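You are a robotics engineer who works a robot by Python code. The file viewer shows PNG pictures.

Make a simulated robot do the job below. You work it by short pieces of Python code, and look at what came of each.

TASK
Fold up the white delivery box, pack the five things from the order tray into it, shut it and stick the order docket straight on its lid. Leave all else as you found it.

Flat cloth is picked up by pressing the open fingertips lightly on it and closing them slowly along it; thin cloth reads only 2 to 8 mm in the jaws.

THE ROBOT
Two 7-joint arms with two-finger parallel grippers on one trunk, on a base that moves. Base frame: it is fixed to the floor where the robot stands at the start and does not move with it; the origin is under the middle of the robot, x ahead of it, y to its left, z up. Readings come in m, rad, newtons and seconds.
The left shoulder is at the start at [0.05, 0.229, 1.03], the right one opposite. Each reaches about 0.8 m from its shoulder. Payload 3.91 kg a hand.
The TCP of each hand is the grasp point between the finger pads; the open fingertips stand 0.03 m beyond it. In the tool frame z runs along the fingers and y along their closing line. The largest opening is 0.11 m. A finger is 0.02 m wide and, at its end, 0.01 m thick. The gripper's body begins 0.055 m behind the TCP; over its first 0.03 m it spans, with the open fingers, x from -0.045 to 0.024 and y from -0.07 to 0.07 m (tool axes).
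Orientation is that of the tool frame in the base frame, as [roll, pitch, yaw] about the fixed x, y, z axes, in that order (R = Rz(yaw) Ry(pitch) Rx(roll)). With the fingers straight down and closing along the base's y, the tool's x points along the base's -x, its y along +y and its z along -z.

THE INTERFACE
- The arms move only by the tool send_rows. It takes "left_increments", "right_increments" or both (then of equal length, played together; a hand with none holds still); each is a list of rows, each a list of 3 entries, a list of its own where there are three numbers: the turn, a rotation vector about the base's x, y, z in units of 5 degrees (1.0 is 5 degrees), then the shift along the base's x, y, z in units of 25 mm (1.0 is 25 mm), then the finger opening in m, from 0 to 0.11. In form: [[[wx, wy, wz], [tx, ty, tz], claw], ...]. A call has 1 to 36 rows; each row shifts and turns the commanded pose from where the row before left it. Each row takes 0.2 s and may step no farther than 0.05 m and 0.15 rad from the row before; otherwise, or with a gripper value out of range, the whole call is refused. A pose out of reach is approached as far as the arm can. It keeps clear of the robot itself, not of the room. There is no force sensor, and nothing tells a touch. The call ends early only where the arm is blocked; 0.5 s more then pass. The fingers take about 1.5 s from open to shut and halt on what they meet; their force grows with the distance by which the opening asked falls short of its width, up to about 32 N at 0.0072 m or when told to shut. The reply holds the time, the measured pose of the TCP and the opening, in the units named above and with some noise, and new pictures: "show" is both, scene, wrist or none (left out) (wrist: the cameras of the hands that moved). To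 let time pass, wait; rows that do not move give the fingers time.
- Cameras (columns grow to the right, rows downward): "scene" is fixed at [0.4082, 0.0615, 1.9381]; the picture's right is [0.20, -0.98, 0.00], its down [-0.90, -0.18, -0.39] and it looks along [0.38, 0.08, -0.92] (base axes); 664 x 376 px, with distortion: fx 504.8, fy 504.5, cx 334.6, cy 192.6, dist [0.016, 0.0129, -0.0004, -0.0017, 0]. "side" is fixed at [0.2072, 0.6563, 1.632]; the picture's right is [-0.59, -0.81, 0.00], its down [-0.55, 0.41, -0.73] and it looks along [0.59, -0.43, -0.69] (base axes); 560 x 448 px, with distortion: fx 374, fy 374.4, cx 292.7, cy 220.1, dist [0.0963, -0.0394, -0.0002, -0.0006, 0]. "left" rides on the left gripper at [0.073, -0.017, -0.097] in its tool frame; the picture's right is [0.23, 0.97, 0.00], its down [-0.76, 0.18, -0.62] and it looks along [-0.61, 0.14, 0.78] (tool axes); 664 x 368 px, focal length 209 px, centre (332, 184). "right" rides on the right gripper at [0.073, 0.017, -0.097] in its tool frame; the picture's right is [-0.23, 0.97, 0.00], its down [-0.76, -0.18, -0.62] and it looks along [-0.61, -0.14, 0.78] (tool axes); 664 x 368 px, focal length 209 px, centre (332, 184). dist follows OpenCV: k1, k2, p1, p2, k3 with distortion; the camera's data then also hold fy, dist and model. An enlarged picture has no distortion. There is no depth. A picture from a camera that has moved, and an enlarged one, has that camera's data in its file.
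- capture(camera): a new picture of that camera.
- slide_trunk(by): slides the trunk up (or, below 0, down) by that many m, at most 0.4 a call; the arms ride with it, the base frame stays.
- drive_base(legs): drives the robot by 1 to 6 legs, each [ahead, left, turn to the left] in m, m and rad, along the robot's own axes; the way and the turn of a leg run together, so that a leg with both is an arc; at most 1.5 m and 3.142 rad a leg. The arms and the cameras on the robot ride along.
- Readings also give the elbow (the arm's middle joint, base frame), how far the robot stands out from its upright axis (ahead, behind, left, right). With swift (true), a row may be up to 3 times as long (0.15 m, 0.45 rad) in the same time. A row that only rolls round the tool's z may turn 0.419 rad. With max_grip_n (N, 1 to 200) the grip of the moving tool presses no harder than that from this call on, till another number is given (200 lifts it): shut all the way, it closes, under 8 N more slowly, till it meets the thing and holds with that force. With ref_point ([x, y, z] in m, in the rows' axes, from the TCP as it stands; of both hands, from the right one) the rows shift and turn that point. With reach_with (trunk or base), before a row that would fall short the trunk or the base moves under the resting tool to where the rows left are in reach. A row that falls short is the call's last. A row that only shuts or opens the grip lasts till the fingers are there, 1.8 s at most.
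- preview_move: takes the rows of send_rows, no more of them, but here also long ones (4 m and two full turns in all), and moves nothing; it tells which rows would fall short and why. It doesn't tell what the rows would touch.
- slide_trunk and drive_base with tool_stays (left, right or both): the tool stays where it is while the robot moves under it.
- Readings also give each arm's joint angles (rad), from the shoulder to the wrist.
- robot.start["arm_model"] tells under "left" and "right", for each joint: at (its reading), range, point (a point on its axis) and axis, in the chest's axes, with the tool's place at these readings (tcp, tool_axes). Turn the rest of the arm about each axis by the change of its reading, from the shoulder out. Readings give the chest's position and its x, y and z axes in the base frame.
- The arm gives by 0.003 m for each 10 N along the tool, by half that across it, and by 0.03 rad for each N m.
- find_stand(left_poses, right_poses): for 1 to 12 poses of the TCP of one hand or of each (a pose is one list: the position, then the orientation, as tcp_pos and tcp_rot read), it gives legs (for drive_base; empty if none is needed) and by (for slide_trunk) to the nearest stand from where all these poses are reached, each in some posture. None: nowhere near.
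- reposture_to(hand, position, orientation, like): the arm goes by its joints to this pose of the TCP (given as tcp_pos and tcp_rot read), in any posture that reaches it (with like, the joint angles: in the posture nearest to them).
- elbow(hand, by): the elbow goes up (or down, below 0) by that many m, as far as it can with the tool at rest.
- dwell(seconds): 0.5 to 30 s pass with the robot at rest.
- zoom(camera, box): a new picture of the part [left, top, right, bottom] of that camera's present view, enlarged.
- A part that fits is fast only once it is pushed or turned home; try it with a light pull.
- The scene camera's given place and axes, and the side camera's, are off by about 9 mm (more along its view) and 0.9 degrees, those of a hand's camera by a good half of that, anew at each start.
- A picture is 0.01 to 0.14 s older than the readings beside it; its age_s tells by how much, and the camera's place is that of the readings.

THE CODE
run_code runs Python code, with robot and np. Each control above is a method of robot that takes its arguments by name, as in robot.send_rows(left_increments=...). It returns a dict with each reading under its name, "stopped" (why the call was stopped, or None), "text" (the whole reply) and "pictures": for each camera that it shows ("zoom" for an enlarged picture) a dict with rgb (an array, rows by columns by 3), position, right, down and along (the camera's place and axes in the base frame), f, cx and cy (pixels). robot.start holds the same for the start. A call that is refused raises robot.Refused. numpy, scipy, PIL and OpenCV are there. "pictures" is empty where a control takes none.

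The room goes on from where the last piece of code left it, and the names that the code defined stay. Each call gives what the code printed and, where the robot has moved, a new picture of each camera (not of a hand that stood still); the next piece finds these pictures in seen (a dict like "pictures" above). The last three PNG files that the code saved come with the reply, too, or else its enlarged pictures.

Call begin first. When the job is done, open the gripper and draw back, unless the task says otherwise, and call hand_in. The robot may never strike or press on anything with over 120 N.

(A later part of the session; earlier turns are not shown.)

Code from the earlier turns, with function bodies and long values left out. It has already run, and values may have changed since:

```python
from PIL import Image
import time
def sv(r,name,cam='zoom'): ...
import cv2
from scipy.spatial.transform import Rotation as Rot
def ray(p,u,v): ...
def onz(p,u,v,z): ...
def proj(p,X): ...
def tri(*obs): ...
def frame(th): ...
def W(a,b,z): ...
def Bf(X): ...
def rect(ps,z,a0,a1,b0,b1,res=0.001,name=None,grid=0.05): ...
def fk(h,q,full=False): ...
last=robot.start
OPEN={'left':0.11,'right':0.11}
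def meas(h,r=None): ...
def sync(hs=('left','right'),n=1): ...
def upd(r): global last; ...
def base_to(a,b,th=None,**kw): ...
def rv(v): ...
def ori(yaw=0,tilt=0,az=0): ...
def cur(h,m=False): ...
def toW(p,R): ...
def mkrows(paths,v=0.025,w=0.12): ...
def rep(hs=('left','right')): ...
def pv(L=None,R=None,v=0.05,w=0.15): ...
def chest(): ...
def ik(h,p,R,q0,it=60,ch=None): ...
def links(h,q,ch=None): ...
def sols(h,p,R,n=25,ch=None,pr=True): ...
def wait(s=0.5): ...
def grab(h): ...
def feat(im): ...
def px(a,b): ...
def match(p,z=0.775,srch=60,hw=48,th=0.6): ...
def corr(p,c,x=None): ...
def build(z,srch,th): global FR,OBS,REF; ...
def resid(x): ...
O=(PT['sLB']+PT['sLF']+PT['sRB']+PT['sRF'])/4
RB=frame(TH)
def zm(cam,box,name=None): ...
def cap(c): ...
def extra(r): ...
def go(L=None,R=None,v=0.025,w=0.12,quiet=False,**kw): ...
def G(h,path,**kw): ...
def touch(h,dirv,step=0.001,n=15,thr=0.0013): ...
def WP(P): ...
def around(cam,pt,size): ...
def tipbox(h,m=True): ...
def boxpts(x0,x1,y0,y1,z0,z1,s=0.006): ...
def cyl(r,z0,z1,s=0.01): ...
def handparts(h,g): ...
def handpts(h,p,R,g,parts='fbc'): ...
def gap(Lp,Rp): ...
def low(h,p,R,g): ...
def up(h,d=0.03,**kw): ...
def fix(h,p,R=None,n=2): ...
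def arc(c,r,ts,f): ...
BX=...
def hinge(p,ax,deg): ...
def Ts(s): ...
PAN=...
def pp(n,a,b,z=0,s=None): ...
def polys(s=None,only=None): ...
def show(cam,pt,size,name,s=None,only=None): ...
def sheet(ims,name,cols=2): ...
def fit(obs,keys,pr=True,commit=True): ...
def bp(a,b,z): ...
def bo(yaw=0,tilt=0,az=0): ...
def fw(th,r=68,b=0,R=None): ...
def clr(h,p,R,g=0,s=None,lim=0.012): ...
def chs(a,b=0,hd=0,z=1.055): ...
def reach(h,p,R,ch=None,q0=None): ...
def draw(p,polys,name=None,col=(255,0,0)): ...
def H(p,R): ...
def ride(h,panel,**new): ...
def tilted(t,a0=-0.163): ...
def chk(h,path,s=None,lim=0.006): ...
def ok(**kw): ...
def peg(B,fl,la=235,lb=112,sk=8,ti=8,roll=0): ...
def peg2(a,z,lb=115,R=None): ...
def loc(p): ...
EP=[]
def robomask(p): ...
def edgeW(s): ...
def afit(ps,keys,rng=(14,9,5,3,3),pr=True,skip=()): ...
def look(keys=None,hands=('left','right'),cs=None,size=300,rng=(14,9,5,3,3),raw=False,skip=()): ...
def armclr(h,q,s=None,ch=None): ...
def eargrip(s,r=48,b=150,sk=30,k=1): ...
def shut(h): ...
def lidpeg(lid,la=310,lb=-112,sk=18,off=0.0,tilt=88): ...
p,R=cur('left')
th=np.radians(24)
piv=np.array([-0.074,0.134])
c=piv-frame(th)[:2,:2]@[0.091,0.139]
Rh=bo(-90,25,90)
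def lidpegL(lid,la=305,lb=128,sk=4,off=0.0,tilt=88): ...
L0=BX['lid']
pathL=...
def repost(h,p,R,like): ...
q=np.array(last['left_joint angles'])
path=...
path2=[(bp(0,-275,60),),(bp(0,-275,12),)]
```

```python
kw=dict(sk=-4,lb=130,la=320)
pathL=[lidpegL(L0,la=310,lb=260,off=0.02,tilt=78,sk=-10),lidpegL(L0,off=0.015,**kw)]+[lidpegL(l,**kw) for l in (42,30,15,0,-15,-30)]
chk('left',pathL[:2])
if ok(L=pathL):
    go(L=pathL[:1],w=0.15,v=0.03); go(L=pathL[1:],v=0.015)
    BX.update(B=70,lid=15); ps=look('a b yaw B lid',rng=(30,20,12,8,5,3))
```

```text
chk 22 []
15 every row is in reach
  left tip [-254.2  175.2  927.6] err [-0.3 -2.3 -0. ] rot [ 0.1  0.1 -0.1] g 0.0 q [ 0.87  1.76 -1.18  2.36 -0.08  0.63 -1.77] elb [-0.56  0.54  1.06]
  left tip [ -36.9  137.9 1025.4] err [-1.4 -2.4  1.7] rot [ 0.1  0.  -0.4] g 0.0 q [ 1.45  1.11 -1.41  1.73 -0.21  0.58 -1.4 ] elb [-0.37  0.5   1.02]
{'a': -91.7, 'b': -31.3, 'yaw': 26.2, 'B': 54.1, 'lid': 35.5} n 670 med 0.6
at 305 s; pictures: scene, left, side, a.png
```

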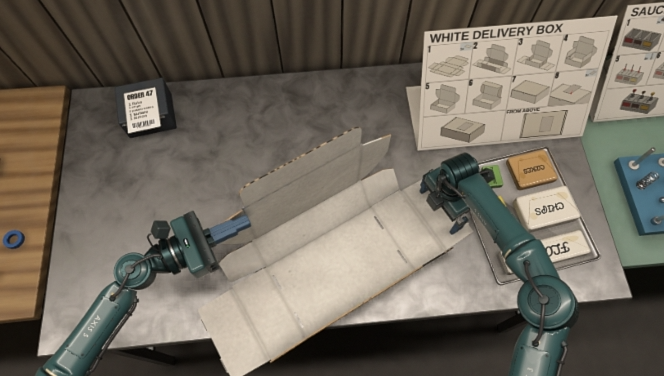

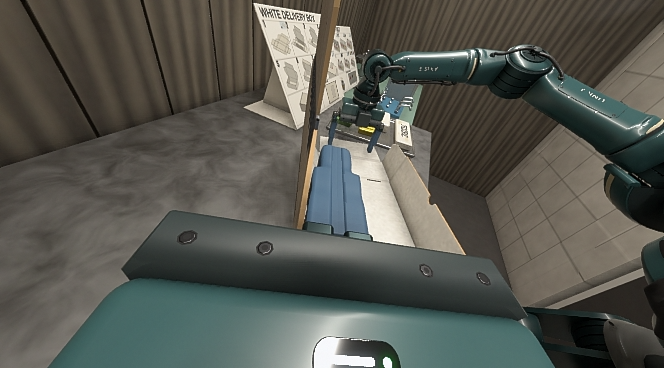

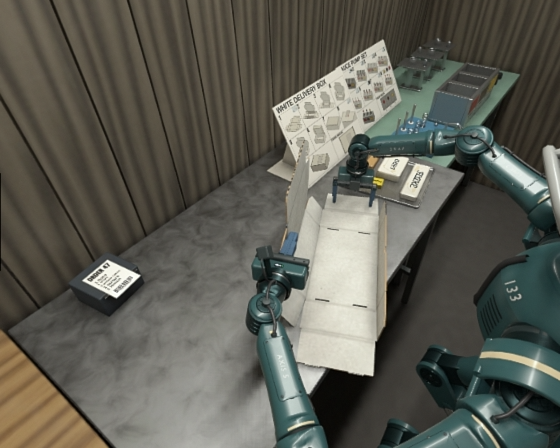

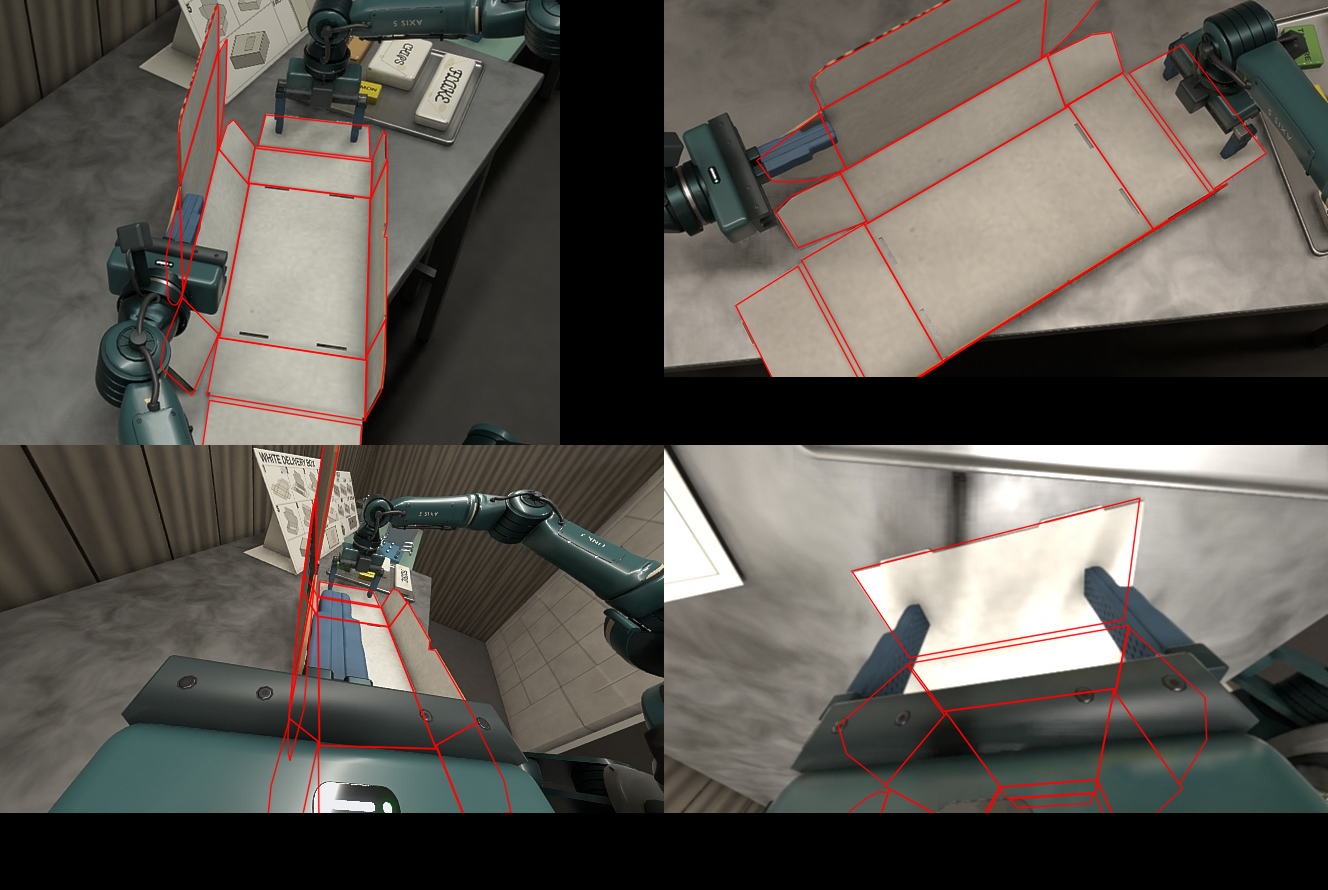

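```python
BX.update(B=96.5,lid=51)
back=[lidpegL(l,**kw) for l in (-15,0,15,30,42)]+[lidpegL(51,off=0.015,**kw),lidpegL(51,la=310,lb=260,off=0.02,tilt=78,sk=-10)]
go(L=back,v=0.02)
ps=look('a b yaw B lid wL',rng=(20,12,8,5,3))
def pgrip(s,panel,la,lb,sk=20,k=1):
    T=Ts(s)[panel]; c,n=np.cos(np.radians(sk)),np.sin(np.radians(sk))
    z=np.array([-n,-k*c,0]); x=np.array([c,-k*n,0]); R=T[:3,:3]@np.c_[x,np.cross(z,x),z]
    return ((T@[la/1000,k*lb/1000,0,1])[:3],R)
for sk in (-20,0,20):
  q=np.array(last['left_joint angles']); print('sk',sk)
  for s,lb in [(BX,225),(BX,148),(dict(BX,B=78,lid=20),148),(dict(BX,B=68,lid=-10),148),(dict(BX,B=66,lid=-42),148)]:
    p=pgrip(s,'wL',265,lb,sk); rr=reach('left',*p,q0=q); q=rr[1]
    print(round(s['lid']),np.round(p[0],3),clr('left',*p,0.003,s,0.012),rr)
```

```text
left tip [-254.1  178.   927. ] err [-0.6 -0.9 -0.5] rot [ 0.1  0.  -0. ] g 0.0 q [ 0.83  1.78 -1.12  2.35 -0.06  0.64 -1.78] elb [-0.56  0.54  1.06]
{'a': -92.0, 'b': -30.2, 'yaw': 26.3, 'B': 106.7, 'lid': 31.9, 'wL': 6.0} n 463 med 0.6
sk -20
32 [-0.199  0.168  0.934] {} ('e 0 m 0.05', array([ 0.01,  1.23, -0.37,  2.06,  0.08,  0.84, -2.96]), array([-0.51,  0.52,  0.92]))
32 [-0.16   0.101  0.94 ] {'f:wL': 2} ('e 0 m 0.22', array([ 0.35,  1.  , -0.61,  2.02, -0.13,  0.65, -2.79]), array([-0.45,  0.49,  0.87]))
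20 [-0.074  0.144  0.973] {'f:wL': 2} ('e 0 m 0.62', array([ 0.52,  1.01, -0.69,  1.89,  0.16,  0.5 , -2.27]), array([-0.43,  0.49,  0.88]))
-10 [-0.006  0.177  0.957] {'f:wL': 2} ('e 0 m 0.72', array([ 0.72,  1.04, -0.87,  1.79,  0.39,  0.32, -1.75]), array([-0.41,  0.49,  0.91]))
-42 [0.029 0.194 0.916] {'f:wL': 2, 'b:eBL': 8} ('e 0 m 0.80', array([ 1.  ,  1.08, -1.21,  1.71,  0.54,  0.23, -1.25]), array([-0.39,  0.5 ,  0.94]))
sk 0
32 [-0.199  0.168  0.934] {} ('e 13 m 0.00', array([ 2.21,  1.74, -2.57,  2.35,  0.24,  0.42, -3.  ]), array([-0.55,  0.54,  0.99]))
32 [-0.16   0.101  0.94 ] {'f:wL': 1} ('e 0 m 0.01', array([ 0.44,  1.24, -0.74,  2.3 ,  0.17,  0.14, -2.99]), array([-0.47,  0.52,  0.93]))
20 [-0.074  0.144  0.973] {'f:wL': 1} ('e 0 m 0.49', array([ 1.28,  1.27, -1.43,  2.03,  0.24,  0.27, -2.09]), array([-0.42,  0.52,  1.  ]))
-10 [-0.006  0.177  0.957] {'f:wL': 1} ('e 0 m 0.76', array([ 1.61,  1.14, -1.8 ,  1.69,  0.25,  0.48, -1.34]), array([-0.38,  0.5 ,  1.03]))
-42 [0.029 0.194 0.916] {'f:wL': 1} ('e 0 m 0.58', array([ 1.65,  1.  , -1.98,  1.43,  0.36,  0.69, -0.84]), array([-0.35,  0.48,  1.03]))
sk 20
32 [-0.199  0.168  0.934] {} ('e 18 m 0.00', array([ 1.88,  1.7 , -2.17,  2.51, -0.12, -0.04, -2.56]), array([-0.55,  0.54,  1.01]))
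32 [-0.16   0.101  0.94 ] {'f:wL': 2} ('e 4 m 0.00', array([ 2.05,  1.24, -2.35,  2.51, -0.45, -0.48, -2.04]), array([-0.42,  0.52,  1.07]))
20 [-0.074  0.144  0.973] {'f:wL': 2} ('e 0 m 0.01', array([ 2.44,  1.07, -2.56,  2.07,  0.22,  0.19, -1.75]), array([-0.41,  0.5 ,  1.14]))
-10 [-0.006  0.177  0.957] {'f:wL': 2} ('e 0 m 0.02', array([ 2.2 ,  0.84, -2.54,  1.51,  0.37,  0.79, -1.2 ]), array([-0.35,  0.45,  1.14]))
-42 [0.029 0.194 0.916] {'f:wL': 2} ('e 0 m 0.02', array([ 1.89,  0.65, -2.55,  1.02,  0.59,  1.25, -0.79]), array([-0.28,  0.41,  1.09]))
at 310 s; pictures: scene, left, side, a.png
```

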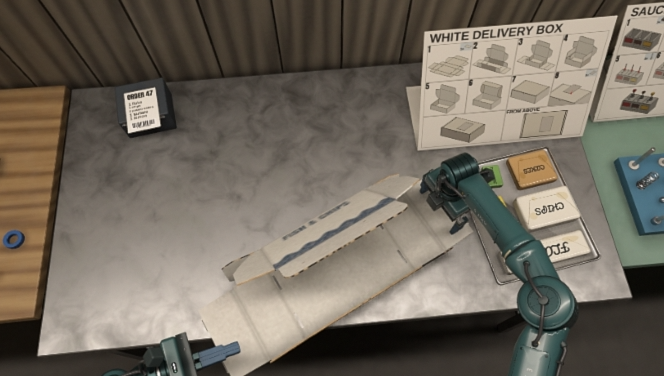

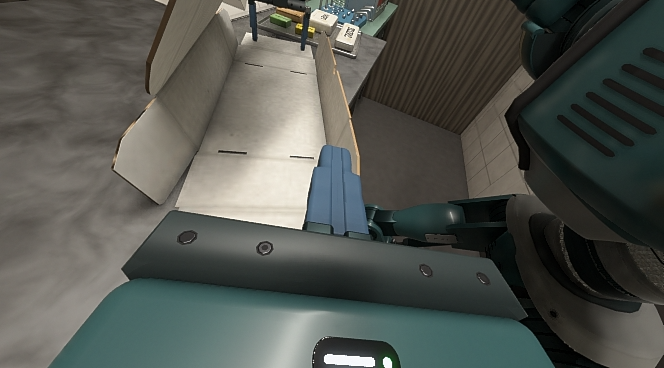

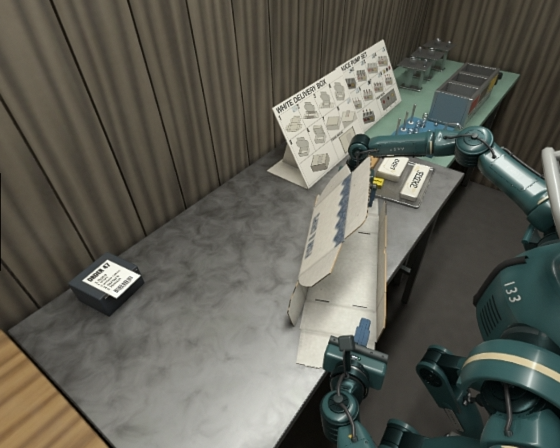

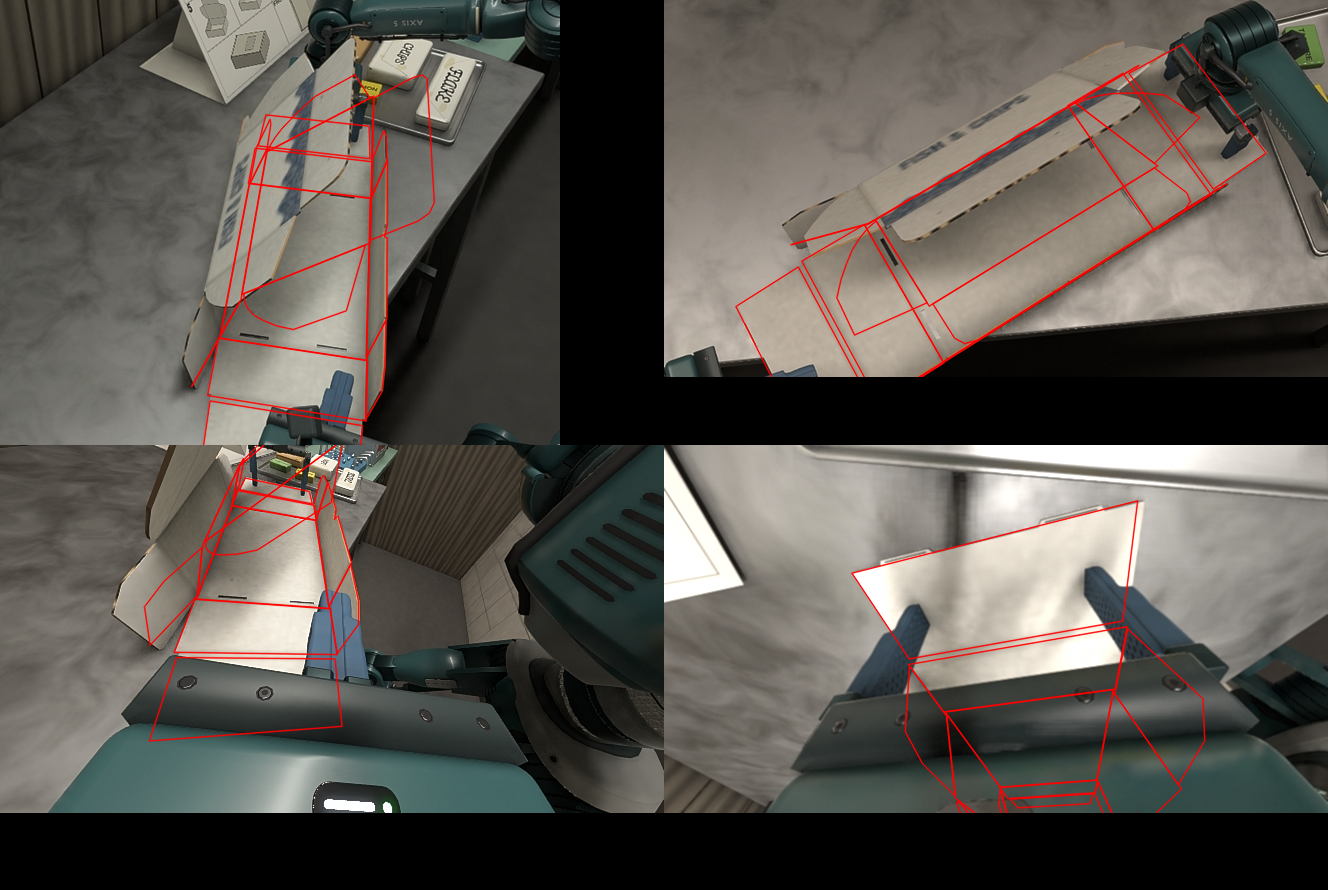

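```python
import itertools
OWN=np.array([e[0] for e in EP]); EQ=np.array([[e[1][0]/1000,e[1][1]/1000,0,1] for e in EP]); ET=np.array([e[2] for e in EP])
def edgeW(s):
    T=Ts(s); X=np.zeros((len(EP),3)); D=X.copy()
    for n in PAN:
        m=OWN==n; X[m]=(EQ[m]@T[n].T)[:,:3]; D[m]=ET[m]@T[n][:3,:2].T
    return X@RB.T+O,D@RB.T
def qproj(p,X):
    X=X-p['position']; d=np.maximum(X@p['along'],1e-3); return np.c_[X@p['right']/d*p['f']+p['cx'],X@p['down']/d*p['f']+p['cy']],d
def coarse(ps,**grid):
    pre=[]
    for p in ps:
        g=cv2.GaussianBlur(p['rgb'].astype(np.float32).mean(2),(0,0),1.0); gx=cv2.Sobel(g,cv2.CV_32F,1,0)/8; gy=cv2.Sobel(g,cv2.CV_32F,0,1)/8
        m=np.hypot(gx,gy)+1e-6; wt=np.clip(m/6,0,1); c2=cv2.GaussianBlur(wt*(gx*gx-gy*gy)/m**2,(0,0),2.0); s2=cv2.GaussianBlur(wt*2*gx*gy/m**2,(0,0),2.0); pre.append((c2,s2,robomask(p)))
    best=[]
    for vals in itertools.product(*grid.values()):
        s=dict(BX,**dict(zip(grid,vals))); X,D=edgeW(s); sc=0
        for p,(c2,s2,dep) in zip(ps,pre):
            uv,d=qproj(p,X); t=qproj(p,X+0.001*D)[0]-uv; an=2*np.arctan2(t[:,0],-t[:,1]); h,w=c2.shape
            m=(d>0.04)&(uv[:,0]>1)&(uv[:,0]<w-2)&(uv[:,1]>1)&(uv[:,1]<h-2); ui=np.round(uv[m]).astype(int)
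            v=c2[ui[:,1],ui[:,0]]*np.cos(an[m])+s2[ui[:,1],ui[:,0]]*np.sin(an[m]); sc+=(np.maximum(v,0)**2*(dep[ui[:,1],ui[:,0]]>d[m])).sum()
        best.append((sc,vals))
    best.sort(key=lambda t:-t[0]); BX.update({k:float(v) for k,v in zip(grid,best[0][1])}); print('coarse',[(round(float(a),1),[round(float(x),3) for x in b]) for a,b in best[:2]])
def look(keys=None,hands=('left','right'),cs=None,size=300,rng=(8,5,3,3),raw=False,skip=(),grids=()):
    c=bp(30,0,70) if cs is None else cs
    ps=[zm('side',around('side',c,size*0.9)),zm('scene',around('scene',c,size*1.15))]+[cap(h) for h in hands]
    for g in grids: coarse(ps,**g)
    if keys: afit(ps,keys.split(),rng,skip=skip)
    sheet([p['rgb'] if raw else draw(p,polys()) for p in ps],'a.png'); return ps
ar=np.arange
BX.update(wL=0); t=time.time()
ps=look('a b yaw B lid wL eBL',grids=[dict(B=ar(60,105,2),lid=ar(20,65,1.5))]); print(time.time()-t)
```

```text
coarse [(278.4, [74.0, 50.0]), (273.9, [76.0, 47.0])]
{'a': -91.1, 'b': -32.5, 'yaw': 26.2, 'B': 74.8, 'lid': 48.9, 'wL': -1.4, 'eBL': -8.8} n 781 med 0.6
8.607478141784668
at 310 s; pictures: a.png
```

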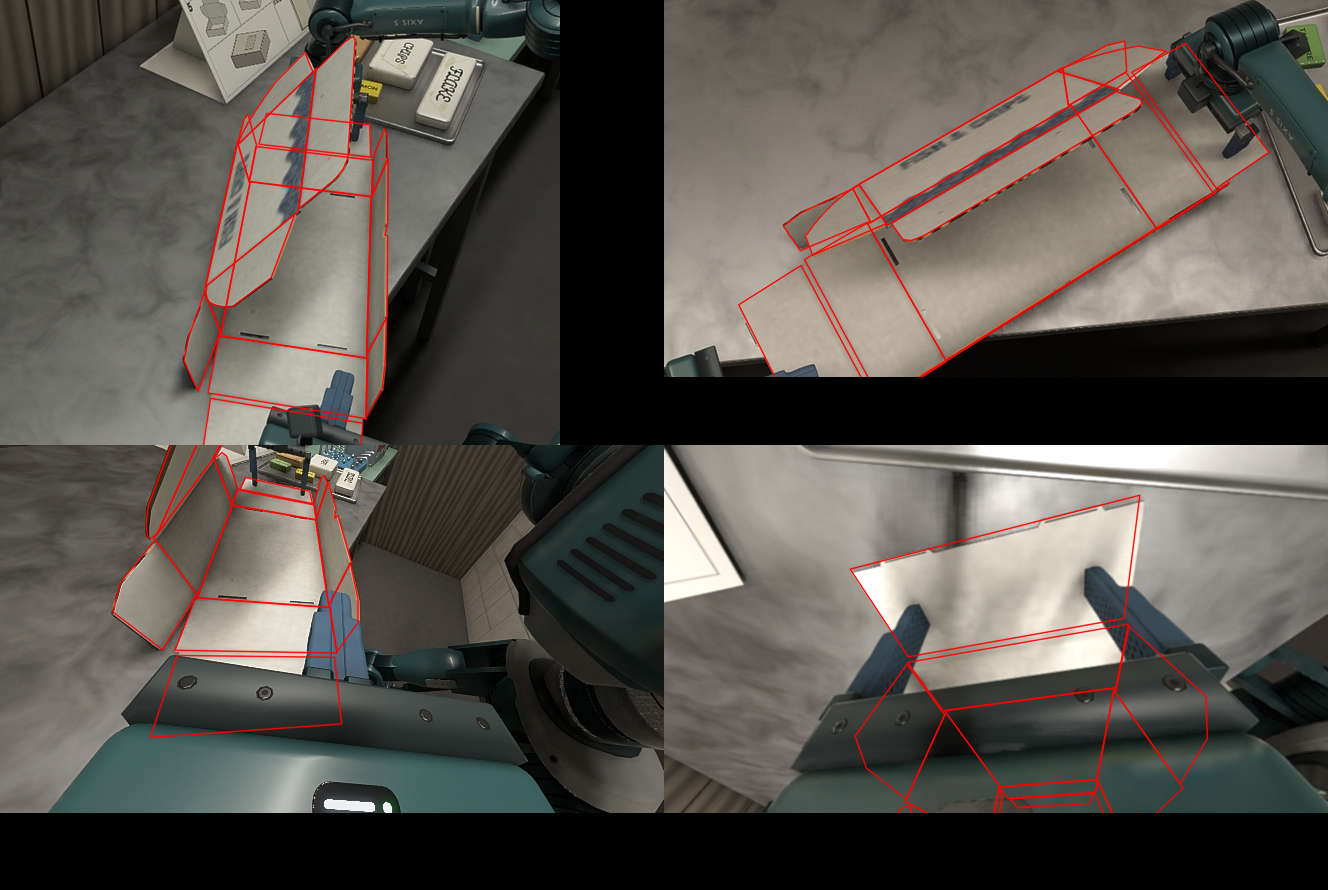

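```python
sk=-10
path=[pgrip(BX,'wL',262,235,sk)+(0.036,),pgrip(BX,'wL',272,146,sk)]
chk('left',path,lim=0.008)
sts=[dict(B=72,lid=30),dict(B=70,lid=10),dict(B=68,lid=-10),dict(B=67,lid=-28),dict(B=67,lid=-45)]
pl=[pgrip(dict(BX,**s),'wL',272,146,sk) for s in sts]
print([clr('left',*p,0.003,dict(BX,**s),0.008) for p,s in zip(pl,sts)])
if ok(L=path+pl):
    go(L=path[:1],w=0.15); go(L=path[1:],v=0.012); fix('left',*path[1]); shut('left')
    go(L=[ride('left','wL',**s) for s in sts],v=0.008,w=0.07); BX.update(sts[-1])
    ps=look('a b yaw B lid wL',rng=(14,8,5,3))
```

```text
chk 12 []
[{'f:wL': 2}, {'f:wL': 2}, {'f:wL': 2}, {'f:wL': 2}, {'f:wL': 2}]
21 every row is in reach
  left tip [-136.5  207.8  957. ] err [0.1 0.9 0.8] rot [ 0.3  0.  -0. ] g 36.3 q [ 0.92  1.43 -1.2   1.92  0.23  0.81 -2.62] elb [-0.47  0.54  1.  ]
  left tip [-105.3  121.4  963.5] err [-1.4 -2.5  0.1] rot [ 0.2 -0.1 -0. ] g 36.3 q [ 1.02  1.19 -1.23  1.94  0.16  0.55 -2.57] elb [-0.41  0.51  0.97]
left grip 2.6
  left tip [ 35.7 194.2 913. ] err [-0.7  0.2  0.1] rot [-0.1 -0.4  0. ] g 2.8 q [ 1.32  1.02 -1.64  1.47  0.53  0.61 -1.06] elb [-0.36  0.48  0.98]
{'a': -93.9, 'b': -34.4, 'yaw': 26.8, 'B': 64.2, 'lid': -41.6, 'wL': -1.4} n 721 med 0.5
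at 322 s; pictures: scene, left, side, a.png
```

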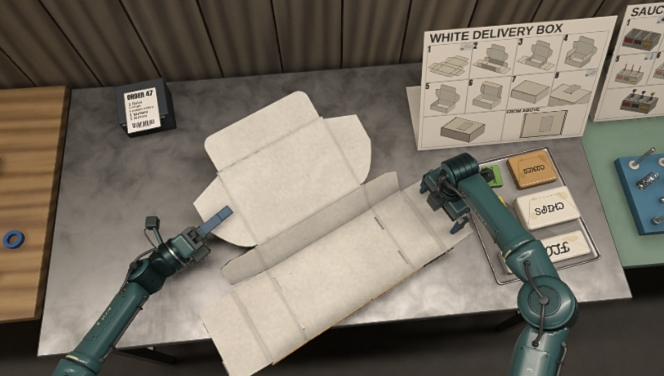

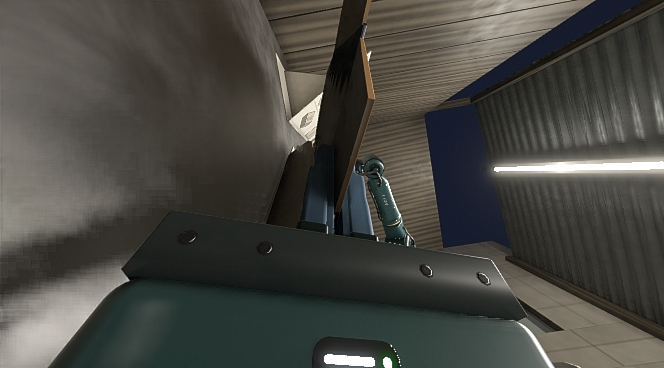

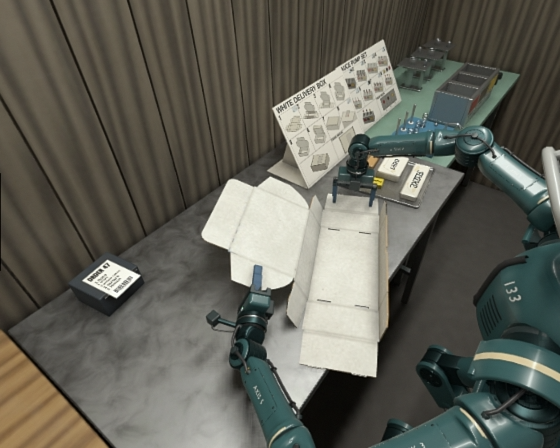

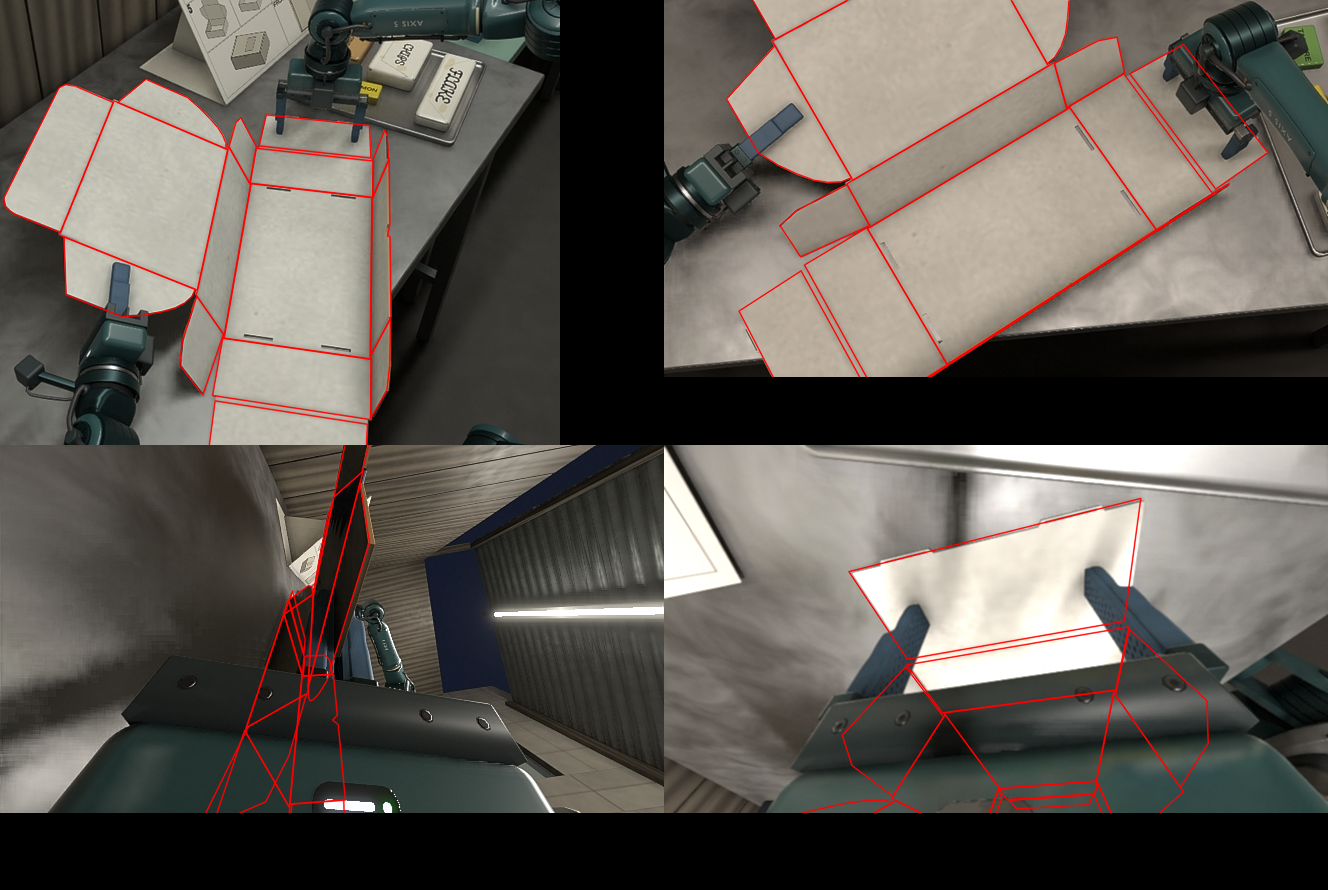

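```python
sts=[dict(B=78,lid=-42),dict(B=90,lid=-38),dict(B=100,lid=-30),dict(B=96,lid=-20),dict(B=90,lid=-12)]
path=[ride('left','wL',**s) for s in sts]
if ok(L=path):
    go(L=path,v=0.008,w=0.07); BX.update(sts[-1]); go(L=[(None,None,0.06)])
    ps=look('a b yaw B lid wL',grids=[dict(B=ar(76,100,2),lid=ar(-25,15,1.5))])
```

```text
9 every row is in reach
  left tip [-60.1 145.  981.4] err [-1.3 -0.9  0.3] rot [-0.1  0.   0. ] g 2.8 q [ 1.13  1.18 -1.32  1.88  0.39  0.48 -1.92] elb [-0.4   0.51  0.98]
  left tip [-59.7 143.7 981.6] err [-0.9 -2.2  0.4] rot [ 0.1 -0.1 -0.1] g 59.7 q [ 1.13  1.18 -1.32  1.87  0.39  0.48 -1.92] elb [-0.4   0.51  0.98]
coarse [(246.6, [82.0, -13.0]), (243.3, [84.0, -16.0])]
{'a': -94.4, 'b': -34.2, 'yaw': 26.9, 'B': 82.2, 'lid': -12.8, 'wL': -1.8} n 610 med 0.6
at 328 s; pictures: scene, left, side, a.png
```

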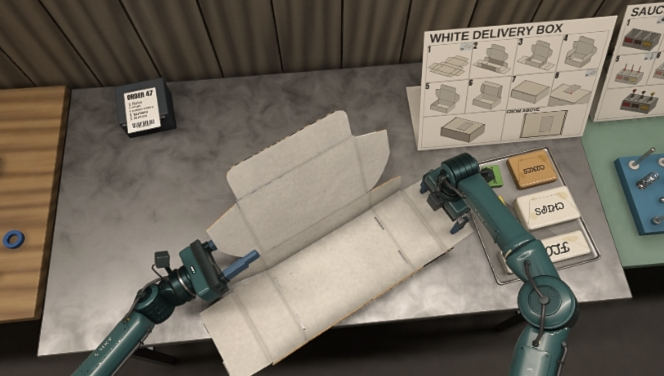

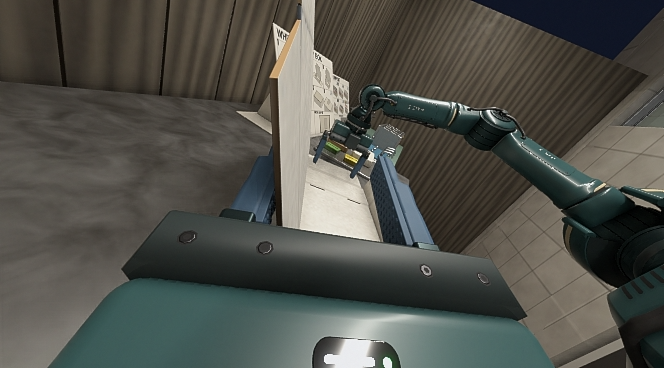

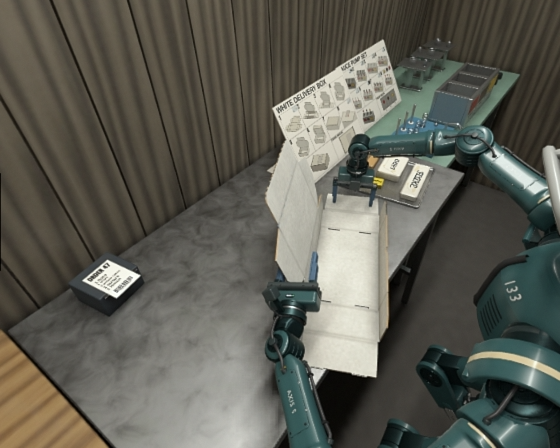

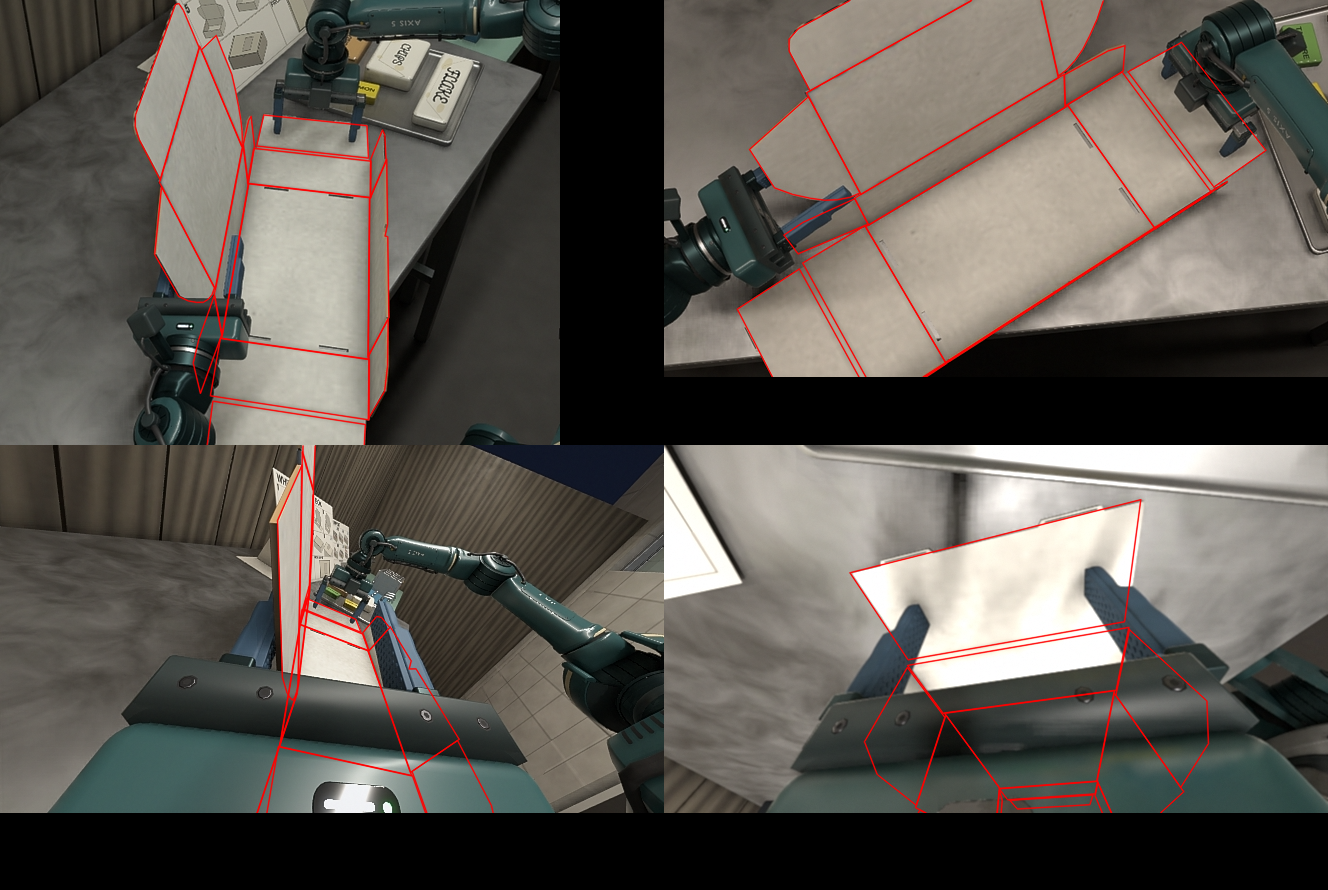

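```python
g=pgrip(BX,'wL',270,147,-10); go(L=[g],v=0.006,w=0.06); fix('left',*g); shut('left')
sts=[dict(B=95,lid=-8),dict(B=108,lid=-4),dict(B=120,lid=-3),dict(B=130,lid=-3),dict(B=138,lid=-4)]
bk=[dict(B=125,lid=-6),dict(B=112,lid=-8),dict(B=100,lid=-10),dict(B=90,lid=-12)]
path=[ride('left','wL',**s) for s in sts]; back=[ride('left','wL',**s) for s in bk]
print([(clr('left',*p,0.003,dict(BX,**s),0.010),clr('right',*cur('right'),0.11,dict(BX,**s),0.010)) for p,s in zip(path,sts)][-2:])
if ok(L=path):
    go(L=path,v=0.008,w=0.07); BX.update(sts[-1]); ps=look('a b yaw B lid wL',rng=(14,8,5,3)); Image.open('a.png').save('b.png')
    go(L=back,v=0.008,w=0.07); BX.update(bk[-1]); go(L=[(None,None,0.08)])
    ps=look('a b yaw B lid wL',grids=[dict(B=ar(76,104,2),lid=ar(-25,15,1.5))])
```

```text
left tip [-39.7 157.5 973.8] err [-0.7 -1.1  0.2] rot [ 0.2 -0.2 -0.2] g 59.7 q [ 1.16  1.15 -1.35  1.78  0.39  0.53 -1.78] elb [-0.4   0.5   0.98]
left grip 2.4
[({'f:wL': 1}, {'f:iR': 1}), ({'f:wL': 1}, {'f:iR': 1})]
10 every row is in reach
  left tip [-193.5   81.3  929.2] err [-0.4 -0.8  0.7] rot [ 0.5 -1.   0.4] g 2.4 q [ 0.54  1.23 -0.92  2.25  0.1   0.36 -2.9 ] elb [-0.46  0.52  0.94]
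{'a': -96.1, 'b': -34.8, 'yaw': 27.4, 'B': 132.9, 'lid': 2.2, 'wL': -0.6} n 579 med 0.5
  left tip [-60.4 148.  978. ] err [-0.7 -1.7 -0.3] rot [ 0.1 -0.2 -0. ] g 2.4 q [ 0.97  1.16 -1.13  1.86  0.25  0.49 -1.83] elb [-0.41  0.51  0.96]
  left tip [-60.6 147.6 977.7] err [-0.9 -2.  -0.5] rot [ 0.4 -0.1  0. ] g 79.7 q [ 0.97  1.17 -1.13  1.86  0.24  0.49 -1.83] elb [-0.41  0.51  0.96]
coarse [(259.5, [88.0, -10.0]), (258.5, [88.0, -11.5])]
{'a': -95.2, 'b': -34.6, 'yaw': 27.2, 'B': 87.2, 'lid': -8.9, 'wL': -0.6} n 675 med 0.6
at 344 s; pictures: scene, left, side, b.png, a.png
```

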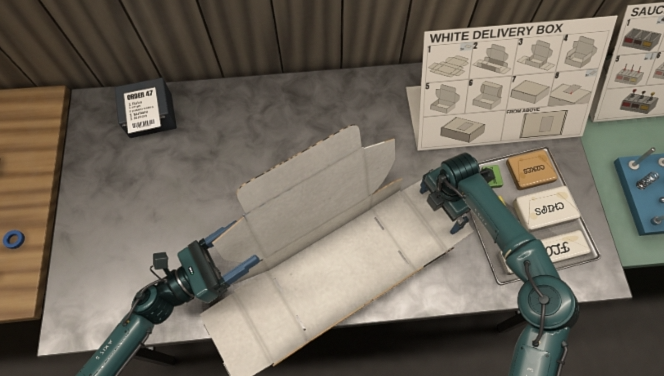

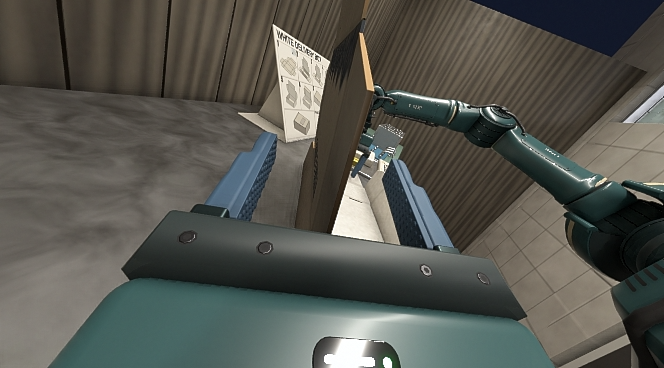

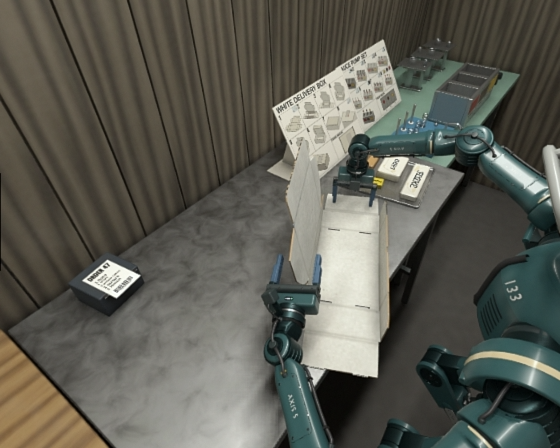

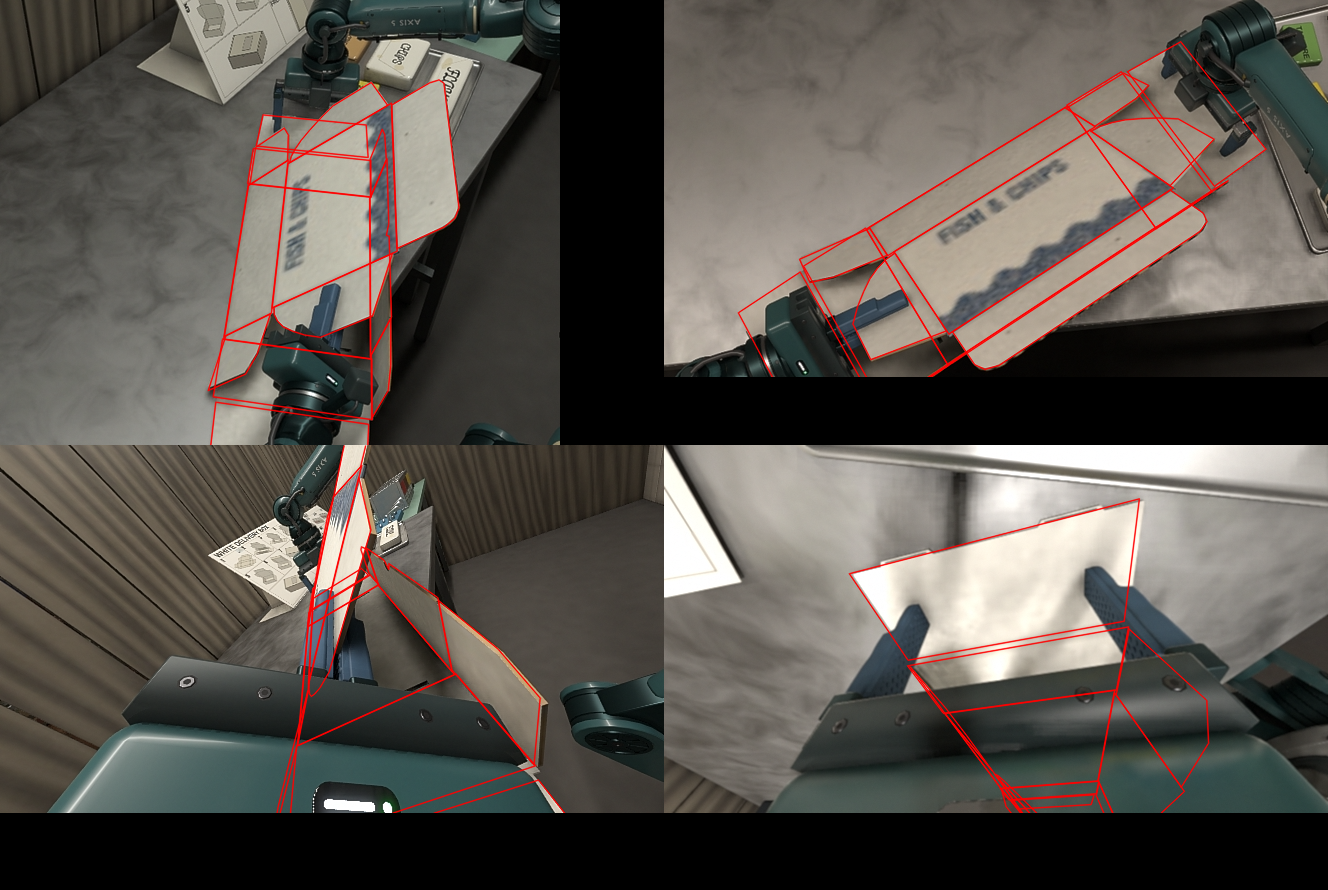

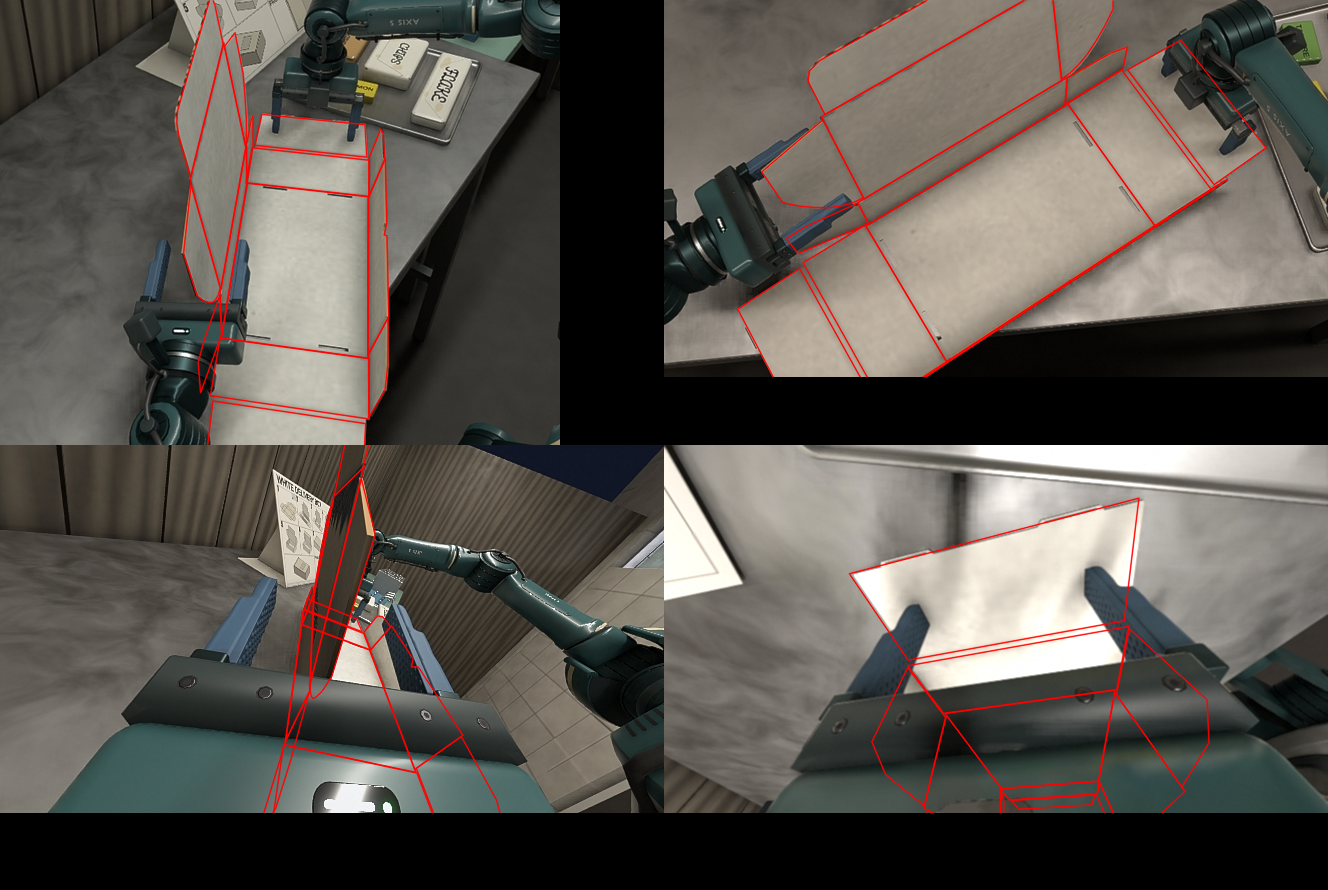

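```python
def earpush(name,phi,R,rad=66,zr=48,off=0.0):
    k=1 if name[2]=='L' else -1; f=-1 if name[1]=='F' else 1
    T=Ts(dict(BX,**{name:phi}))[name]; C=(T@[f*(91+zr)/1000,k*(139+rad)/1000,-0.0013-off,1])[:3]; n=T[:3,2]
    return (C-n*0.01*(abs(n@R[:,0])+abs(n@R[:,1])),R)
def earplan(name,h,phis,Rf_,**kw):
    path=[earpush(name,p,Rf_(p),**kw) for p in phis]; q=np.array(last[h+'_joint angles'])
    for p,ph in zip(path,phis):
        rr=reach(h,*p,q0=q); q=rr[1]; c=clr(h,*p,0,dict(BX,**{name:ph}),0.010); c.pop('f:'+name,None); o='left' if h=='right' else 'right'
        gp_=gap(p+(0,),cur(o)+(OPEN[o],)) if h=='left' else gap(cur(o)+(OPEN[o],),p+(0,))
        print(ph,np.round(loc(p[0])),c,rr[0],'gap %d'%(gp_*1000),armclr(h,q,dict(BX,**{name:ph})))
    return path
p,R=cur('left'); go(L=[(p-R[:,2]*0.08,),(None,None,0.0)],v=0.02)
RBL=lambda ph: bo(90+max(0,ph-30)*0.3,58-max(0,ph-30)*0.12,-90+max(0,ph-30)*0.3)
phs=[-25,0,20,40,60,80,100,115,128,136]
pB=earplan('eBL','left',phs,RBL,rad=62)
RFL=lambda ph: bo(90,12,-70)
pF=earplan('eFL','left',phs,RFL,zr=50)
```

```text
left tip [-98.1 218.2 963.7] err [-1.9 -1.1  0.1] rot [ 0.3 -0.1 -0.1] g 0.1 q [ 0.82  1.38 -1.07  1.88  0.33  0.7  -1.9 ] elb [-0.46  0.53  0.98]
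-25 [131. 190.  47.] {} e 0 m 0.69 gap 418 arm-box 141 arm-table 122
0 [105. 201.  49.] {} e 0 m 0.58 gap 424 arm-box 142 arm-table 125
20 [ 84. 202.  50.] {} e 0 m 0.49 gap 422 arm-box 142 arm-table 126
40 [ 63. 195.  51.] {} e 0 m 0.38 gap 413 arm-box 141 arm-table 129
60 [ 46. 181.  51.] {} e 0 m 0.26 gap 397 arm-box 142 arm-table 140
80 [ 34. 161.  52.] {} e 0 m 0.19 gap 376 arm-box 140 arm-table 150
100 [ 31. 138.  52.] {} e 0 m 0.18 gap 352 arm-box 126 arm-table 160
115 [ 34. 120.  52.] {} e 0 m 0.21 gap 334 arm-box 116 arm-table 163
128 [ 39. 108.  52.] {} e 0 m 0.25 gap 321 arm-box 109 arm-table 165
136 [ 43. 102.  52.] {} e 0 m 0.28 gap 315 arm-box 110 arm-table 169
-25 [-139.  193.   45.] {} e 0 m 0.01 gap 346 arm-box 146 arm-table 108
0 [-109.  205.   49.] {} e 0 m 0.03 gap 354 arm-box 150 arm-table 118
20 [-89. 206.  52.] {} e 0 m 0.08 gap 353 arm-box 153 arm-table 124
40 [-68. 199.  55.] {} e 0 m 0.15 gap 346 arm-box 156 arm-table 127
60 [-49. 185.  58.] {} e 0 m 0.23 gap 332 arm-box 148 arm-table 124
80 [-36. 163.  60.] {} e 0 m 0.24 gap 310 arm-box 130 arm-table 121
100 [-32. 140.  60.] {} e 0 m 0.24 gap 288 arm-box 117 arm-table 119
115 [-33. 124.  60.] {} e 0 m 0.24 gap 272 arm-box 110 arm-table 118
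128 [-37. 110.  59.] {} e 0 m 0.24 gap 258 arm-box 107 arm-table 117
136 [-42. 102.  59.] {} e 0 m 0.24 gap 250 arm-box 106 arm-table 115
at 347 s; pictures: scene, left, side
```

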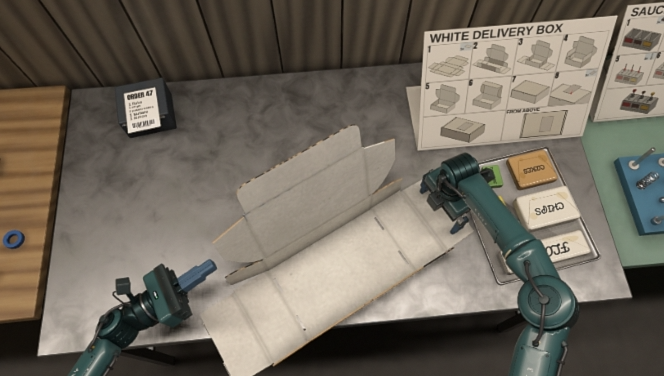

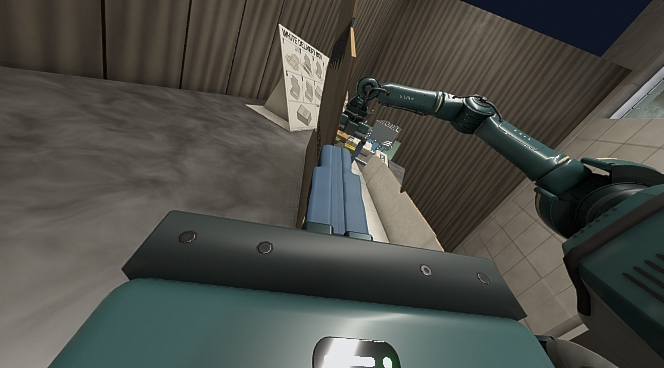

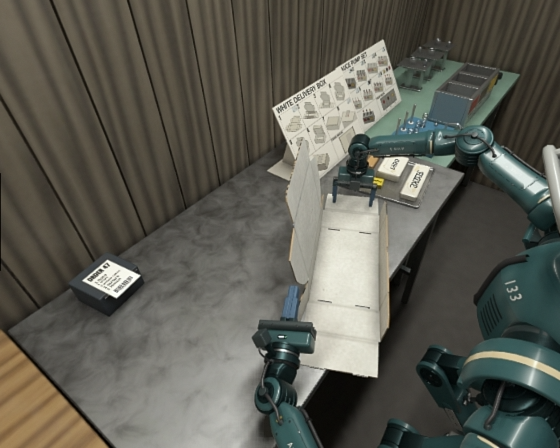

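```python
go(R=[(cur('right')[0]-[0,0,0.003],)],v=0.003)
phs=[-22,0,15,30,45,60,75,90,103,115,126,134]
pB=[earpush('eBL',p,RBL(p),rad=62) for p in phs]
pre=[(bp(135,275,110),RBL(0))]
chk('left',pre+pB[:1])
if ok(L=pre+pB):
    go(L=pre+pB[:1],w=0.15); go(L=pB[1:],v=0.012); BX['eBL']=134
    ps=look('a b yaw B lid eBL',rng=(12,8,5,3)); Image.open('a.png').save('b.png')
    go(L=[earpush('eBL',p,RBL(p),rad=62) for p in (120,105,90,75,60)],v=0.012); BX['eBL']=90
    ps=look('a b yaw B lid eBL',grids=[dict(eBL=ar(60,120,2),B=ar(80,96,2))])
```

```text
right tip [  27.9 -279.9  803.2] err [-1.8 -0.8  9.7] rot [ 0.1 -0.1  0.1] g 110.0 q [ 1.8   0.48 -2.15  0.94 -1.12  1.33  1.44] elb [-0.25 -0.36  1.08]
  chk 13 [(12, {'f:eBL': 6})]
20 every row is in reach
  left tip [-69.1 193.2 849. ] err [ 0.  -1.3  1.1] rot [ 0.1  0.1 -0.3] g 0.1 q [ 1.14  1.21 -1.27  1.83 -1.05  0.68 -0.85] elb [-0.41  0.51  0.99]
  left tip [-106.2   75.2  854.6] err [-1.1 -1.   2.4] rot [ 0.1  0.3 -0.2] g 0.1 q [ 1.28  0.83 -1.35  2.24 -2.32  1.17  0.91] elb [-0.31  0.45  0.97]
{'a': -98.4, 'b': -37.3, 'yaw': 27.8, 'B': 94.1, 'lid': -18.0, 'eBL': 143.1} n 502 med 0.6
  left tip [-148.4  139.9  845.2] err [-1.4 -0.8 -1. ] rot [ 0.   0.2 -0.2] g 0.1 q [ 1.3   1.31 -1.49  2.3  -1.86  0.54  0.14] elb [-0.43  0.52  1.  ]
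coarse [(230.5, [94.0, 94.0]), (227.9, [92.0, 94.0])]
{'a': -97.6, 'b': -38.0, 'yaw': 27.8, 'B': 91.7, 'lid': -10.8, 'eBL': 93.1} n 676 med 0.6
at 357 s; pictures: scene, left, side, b.png, a.png
```

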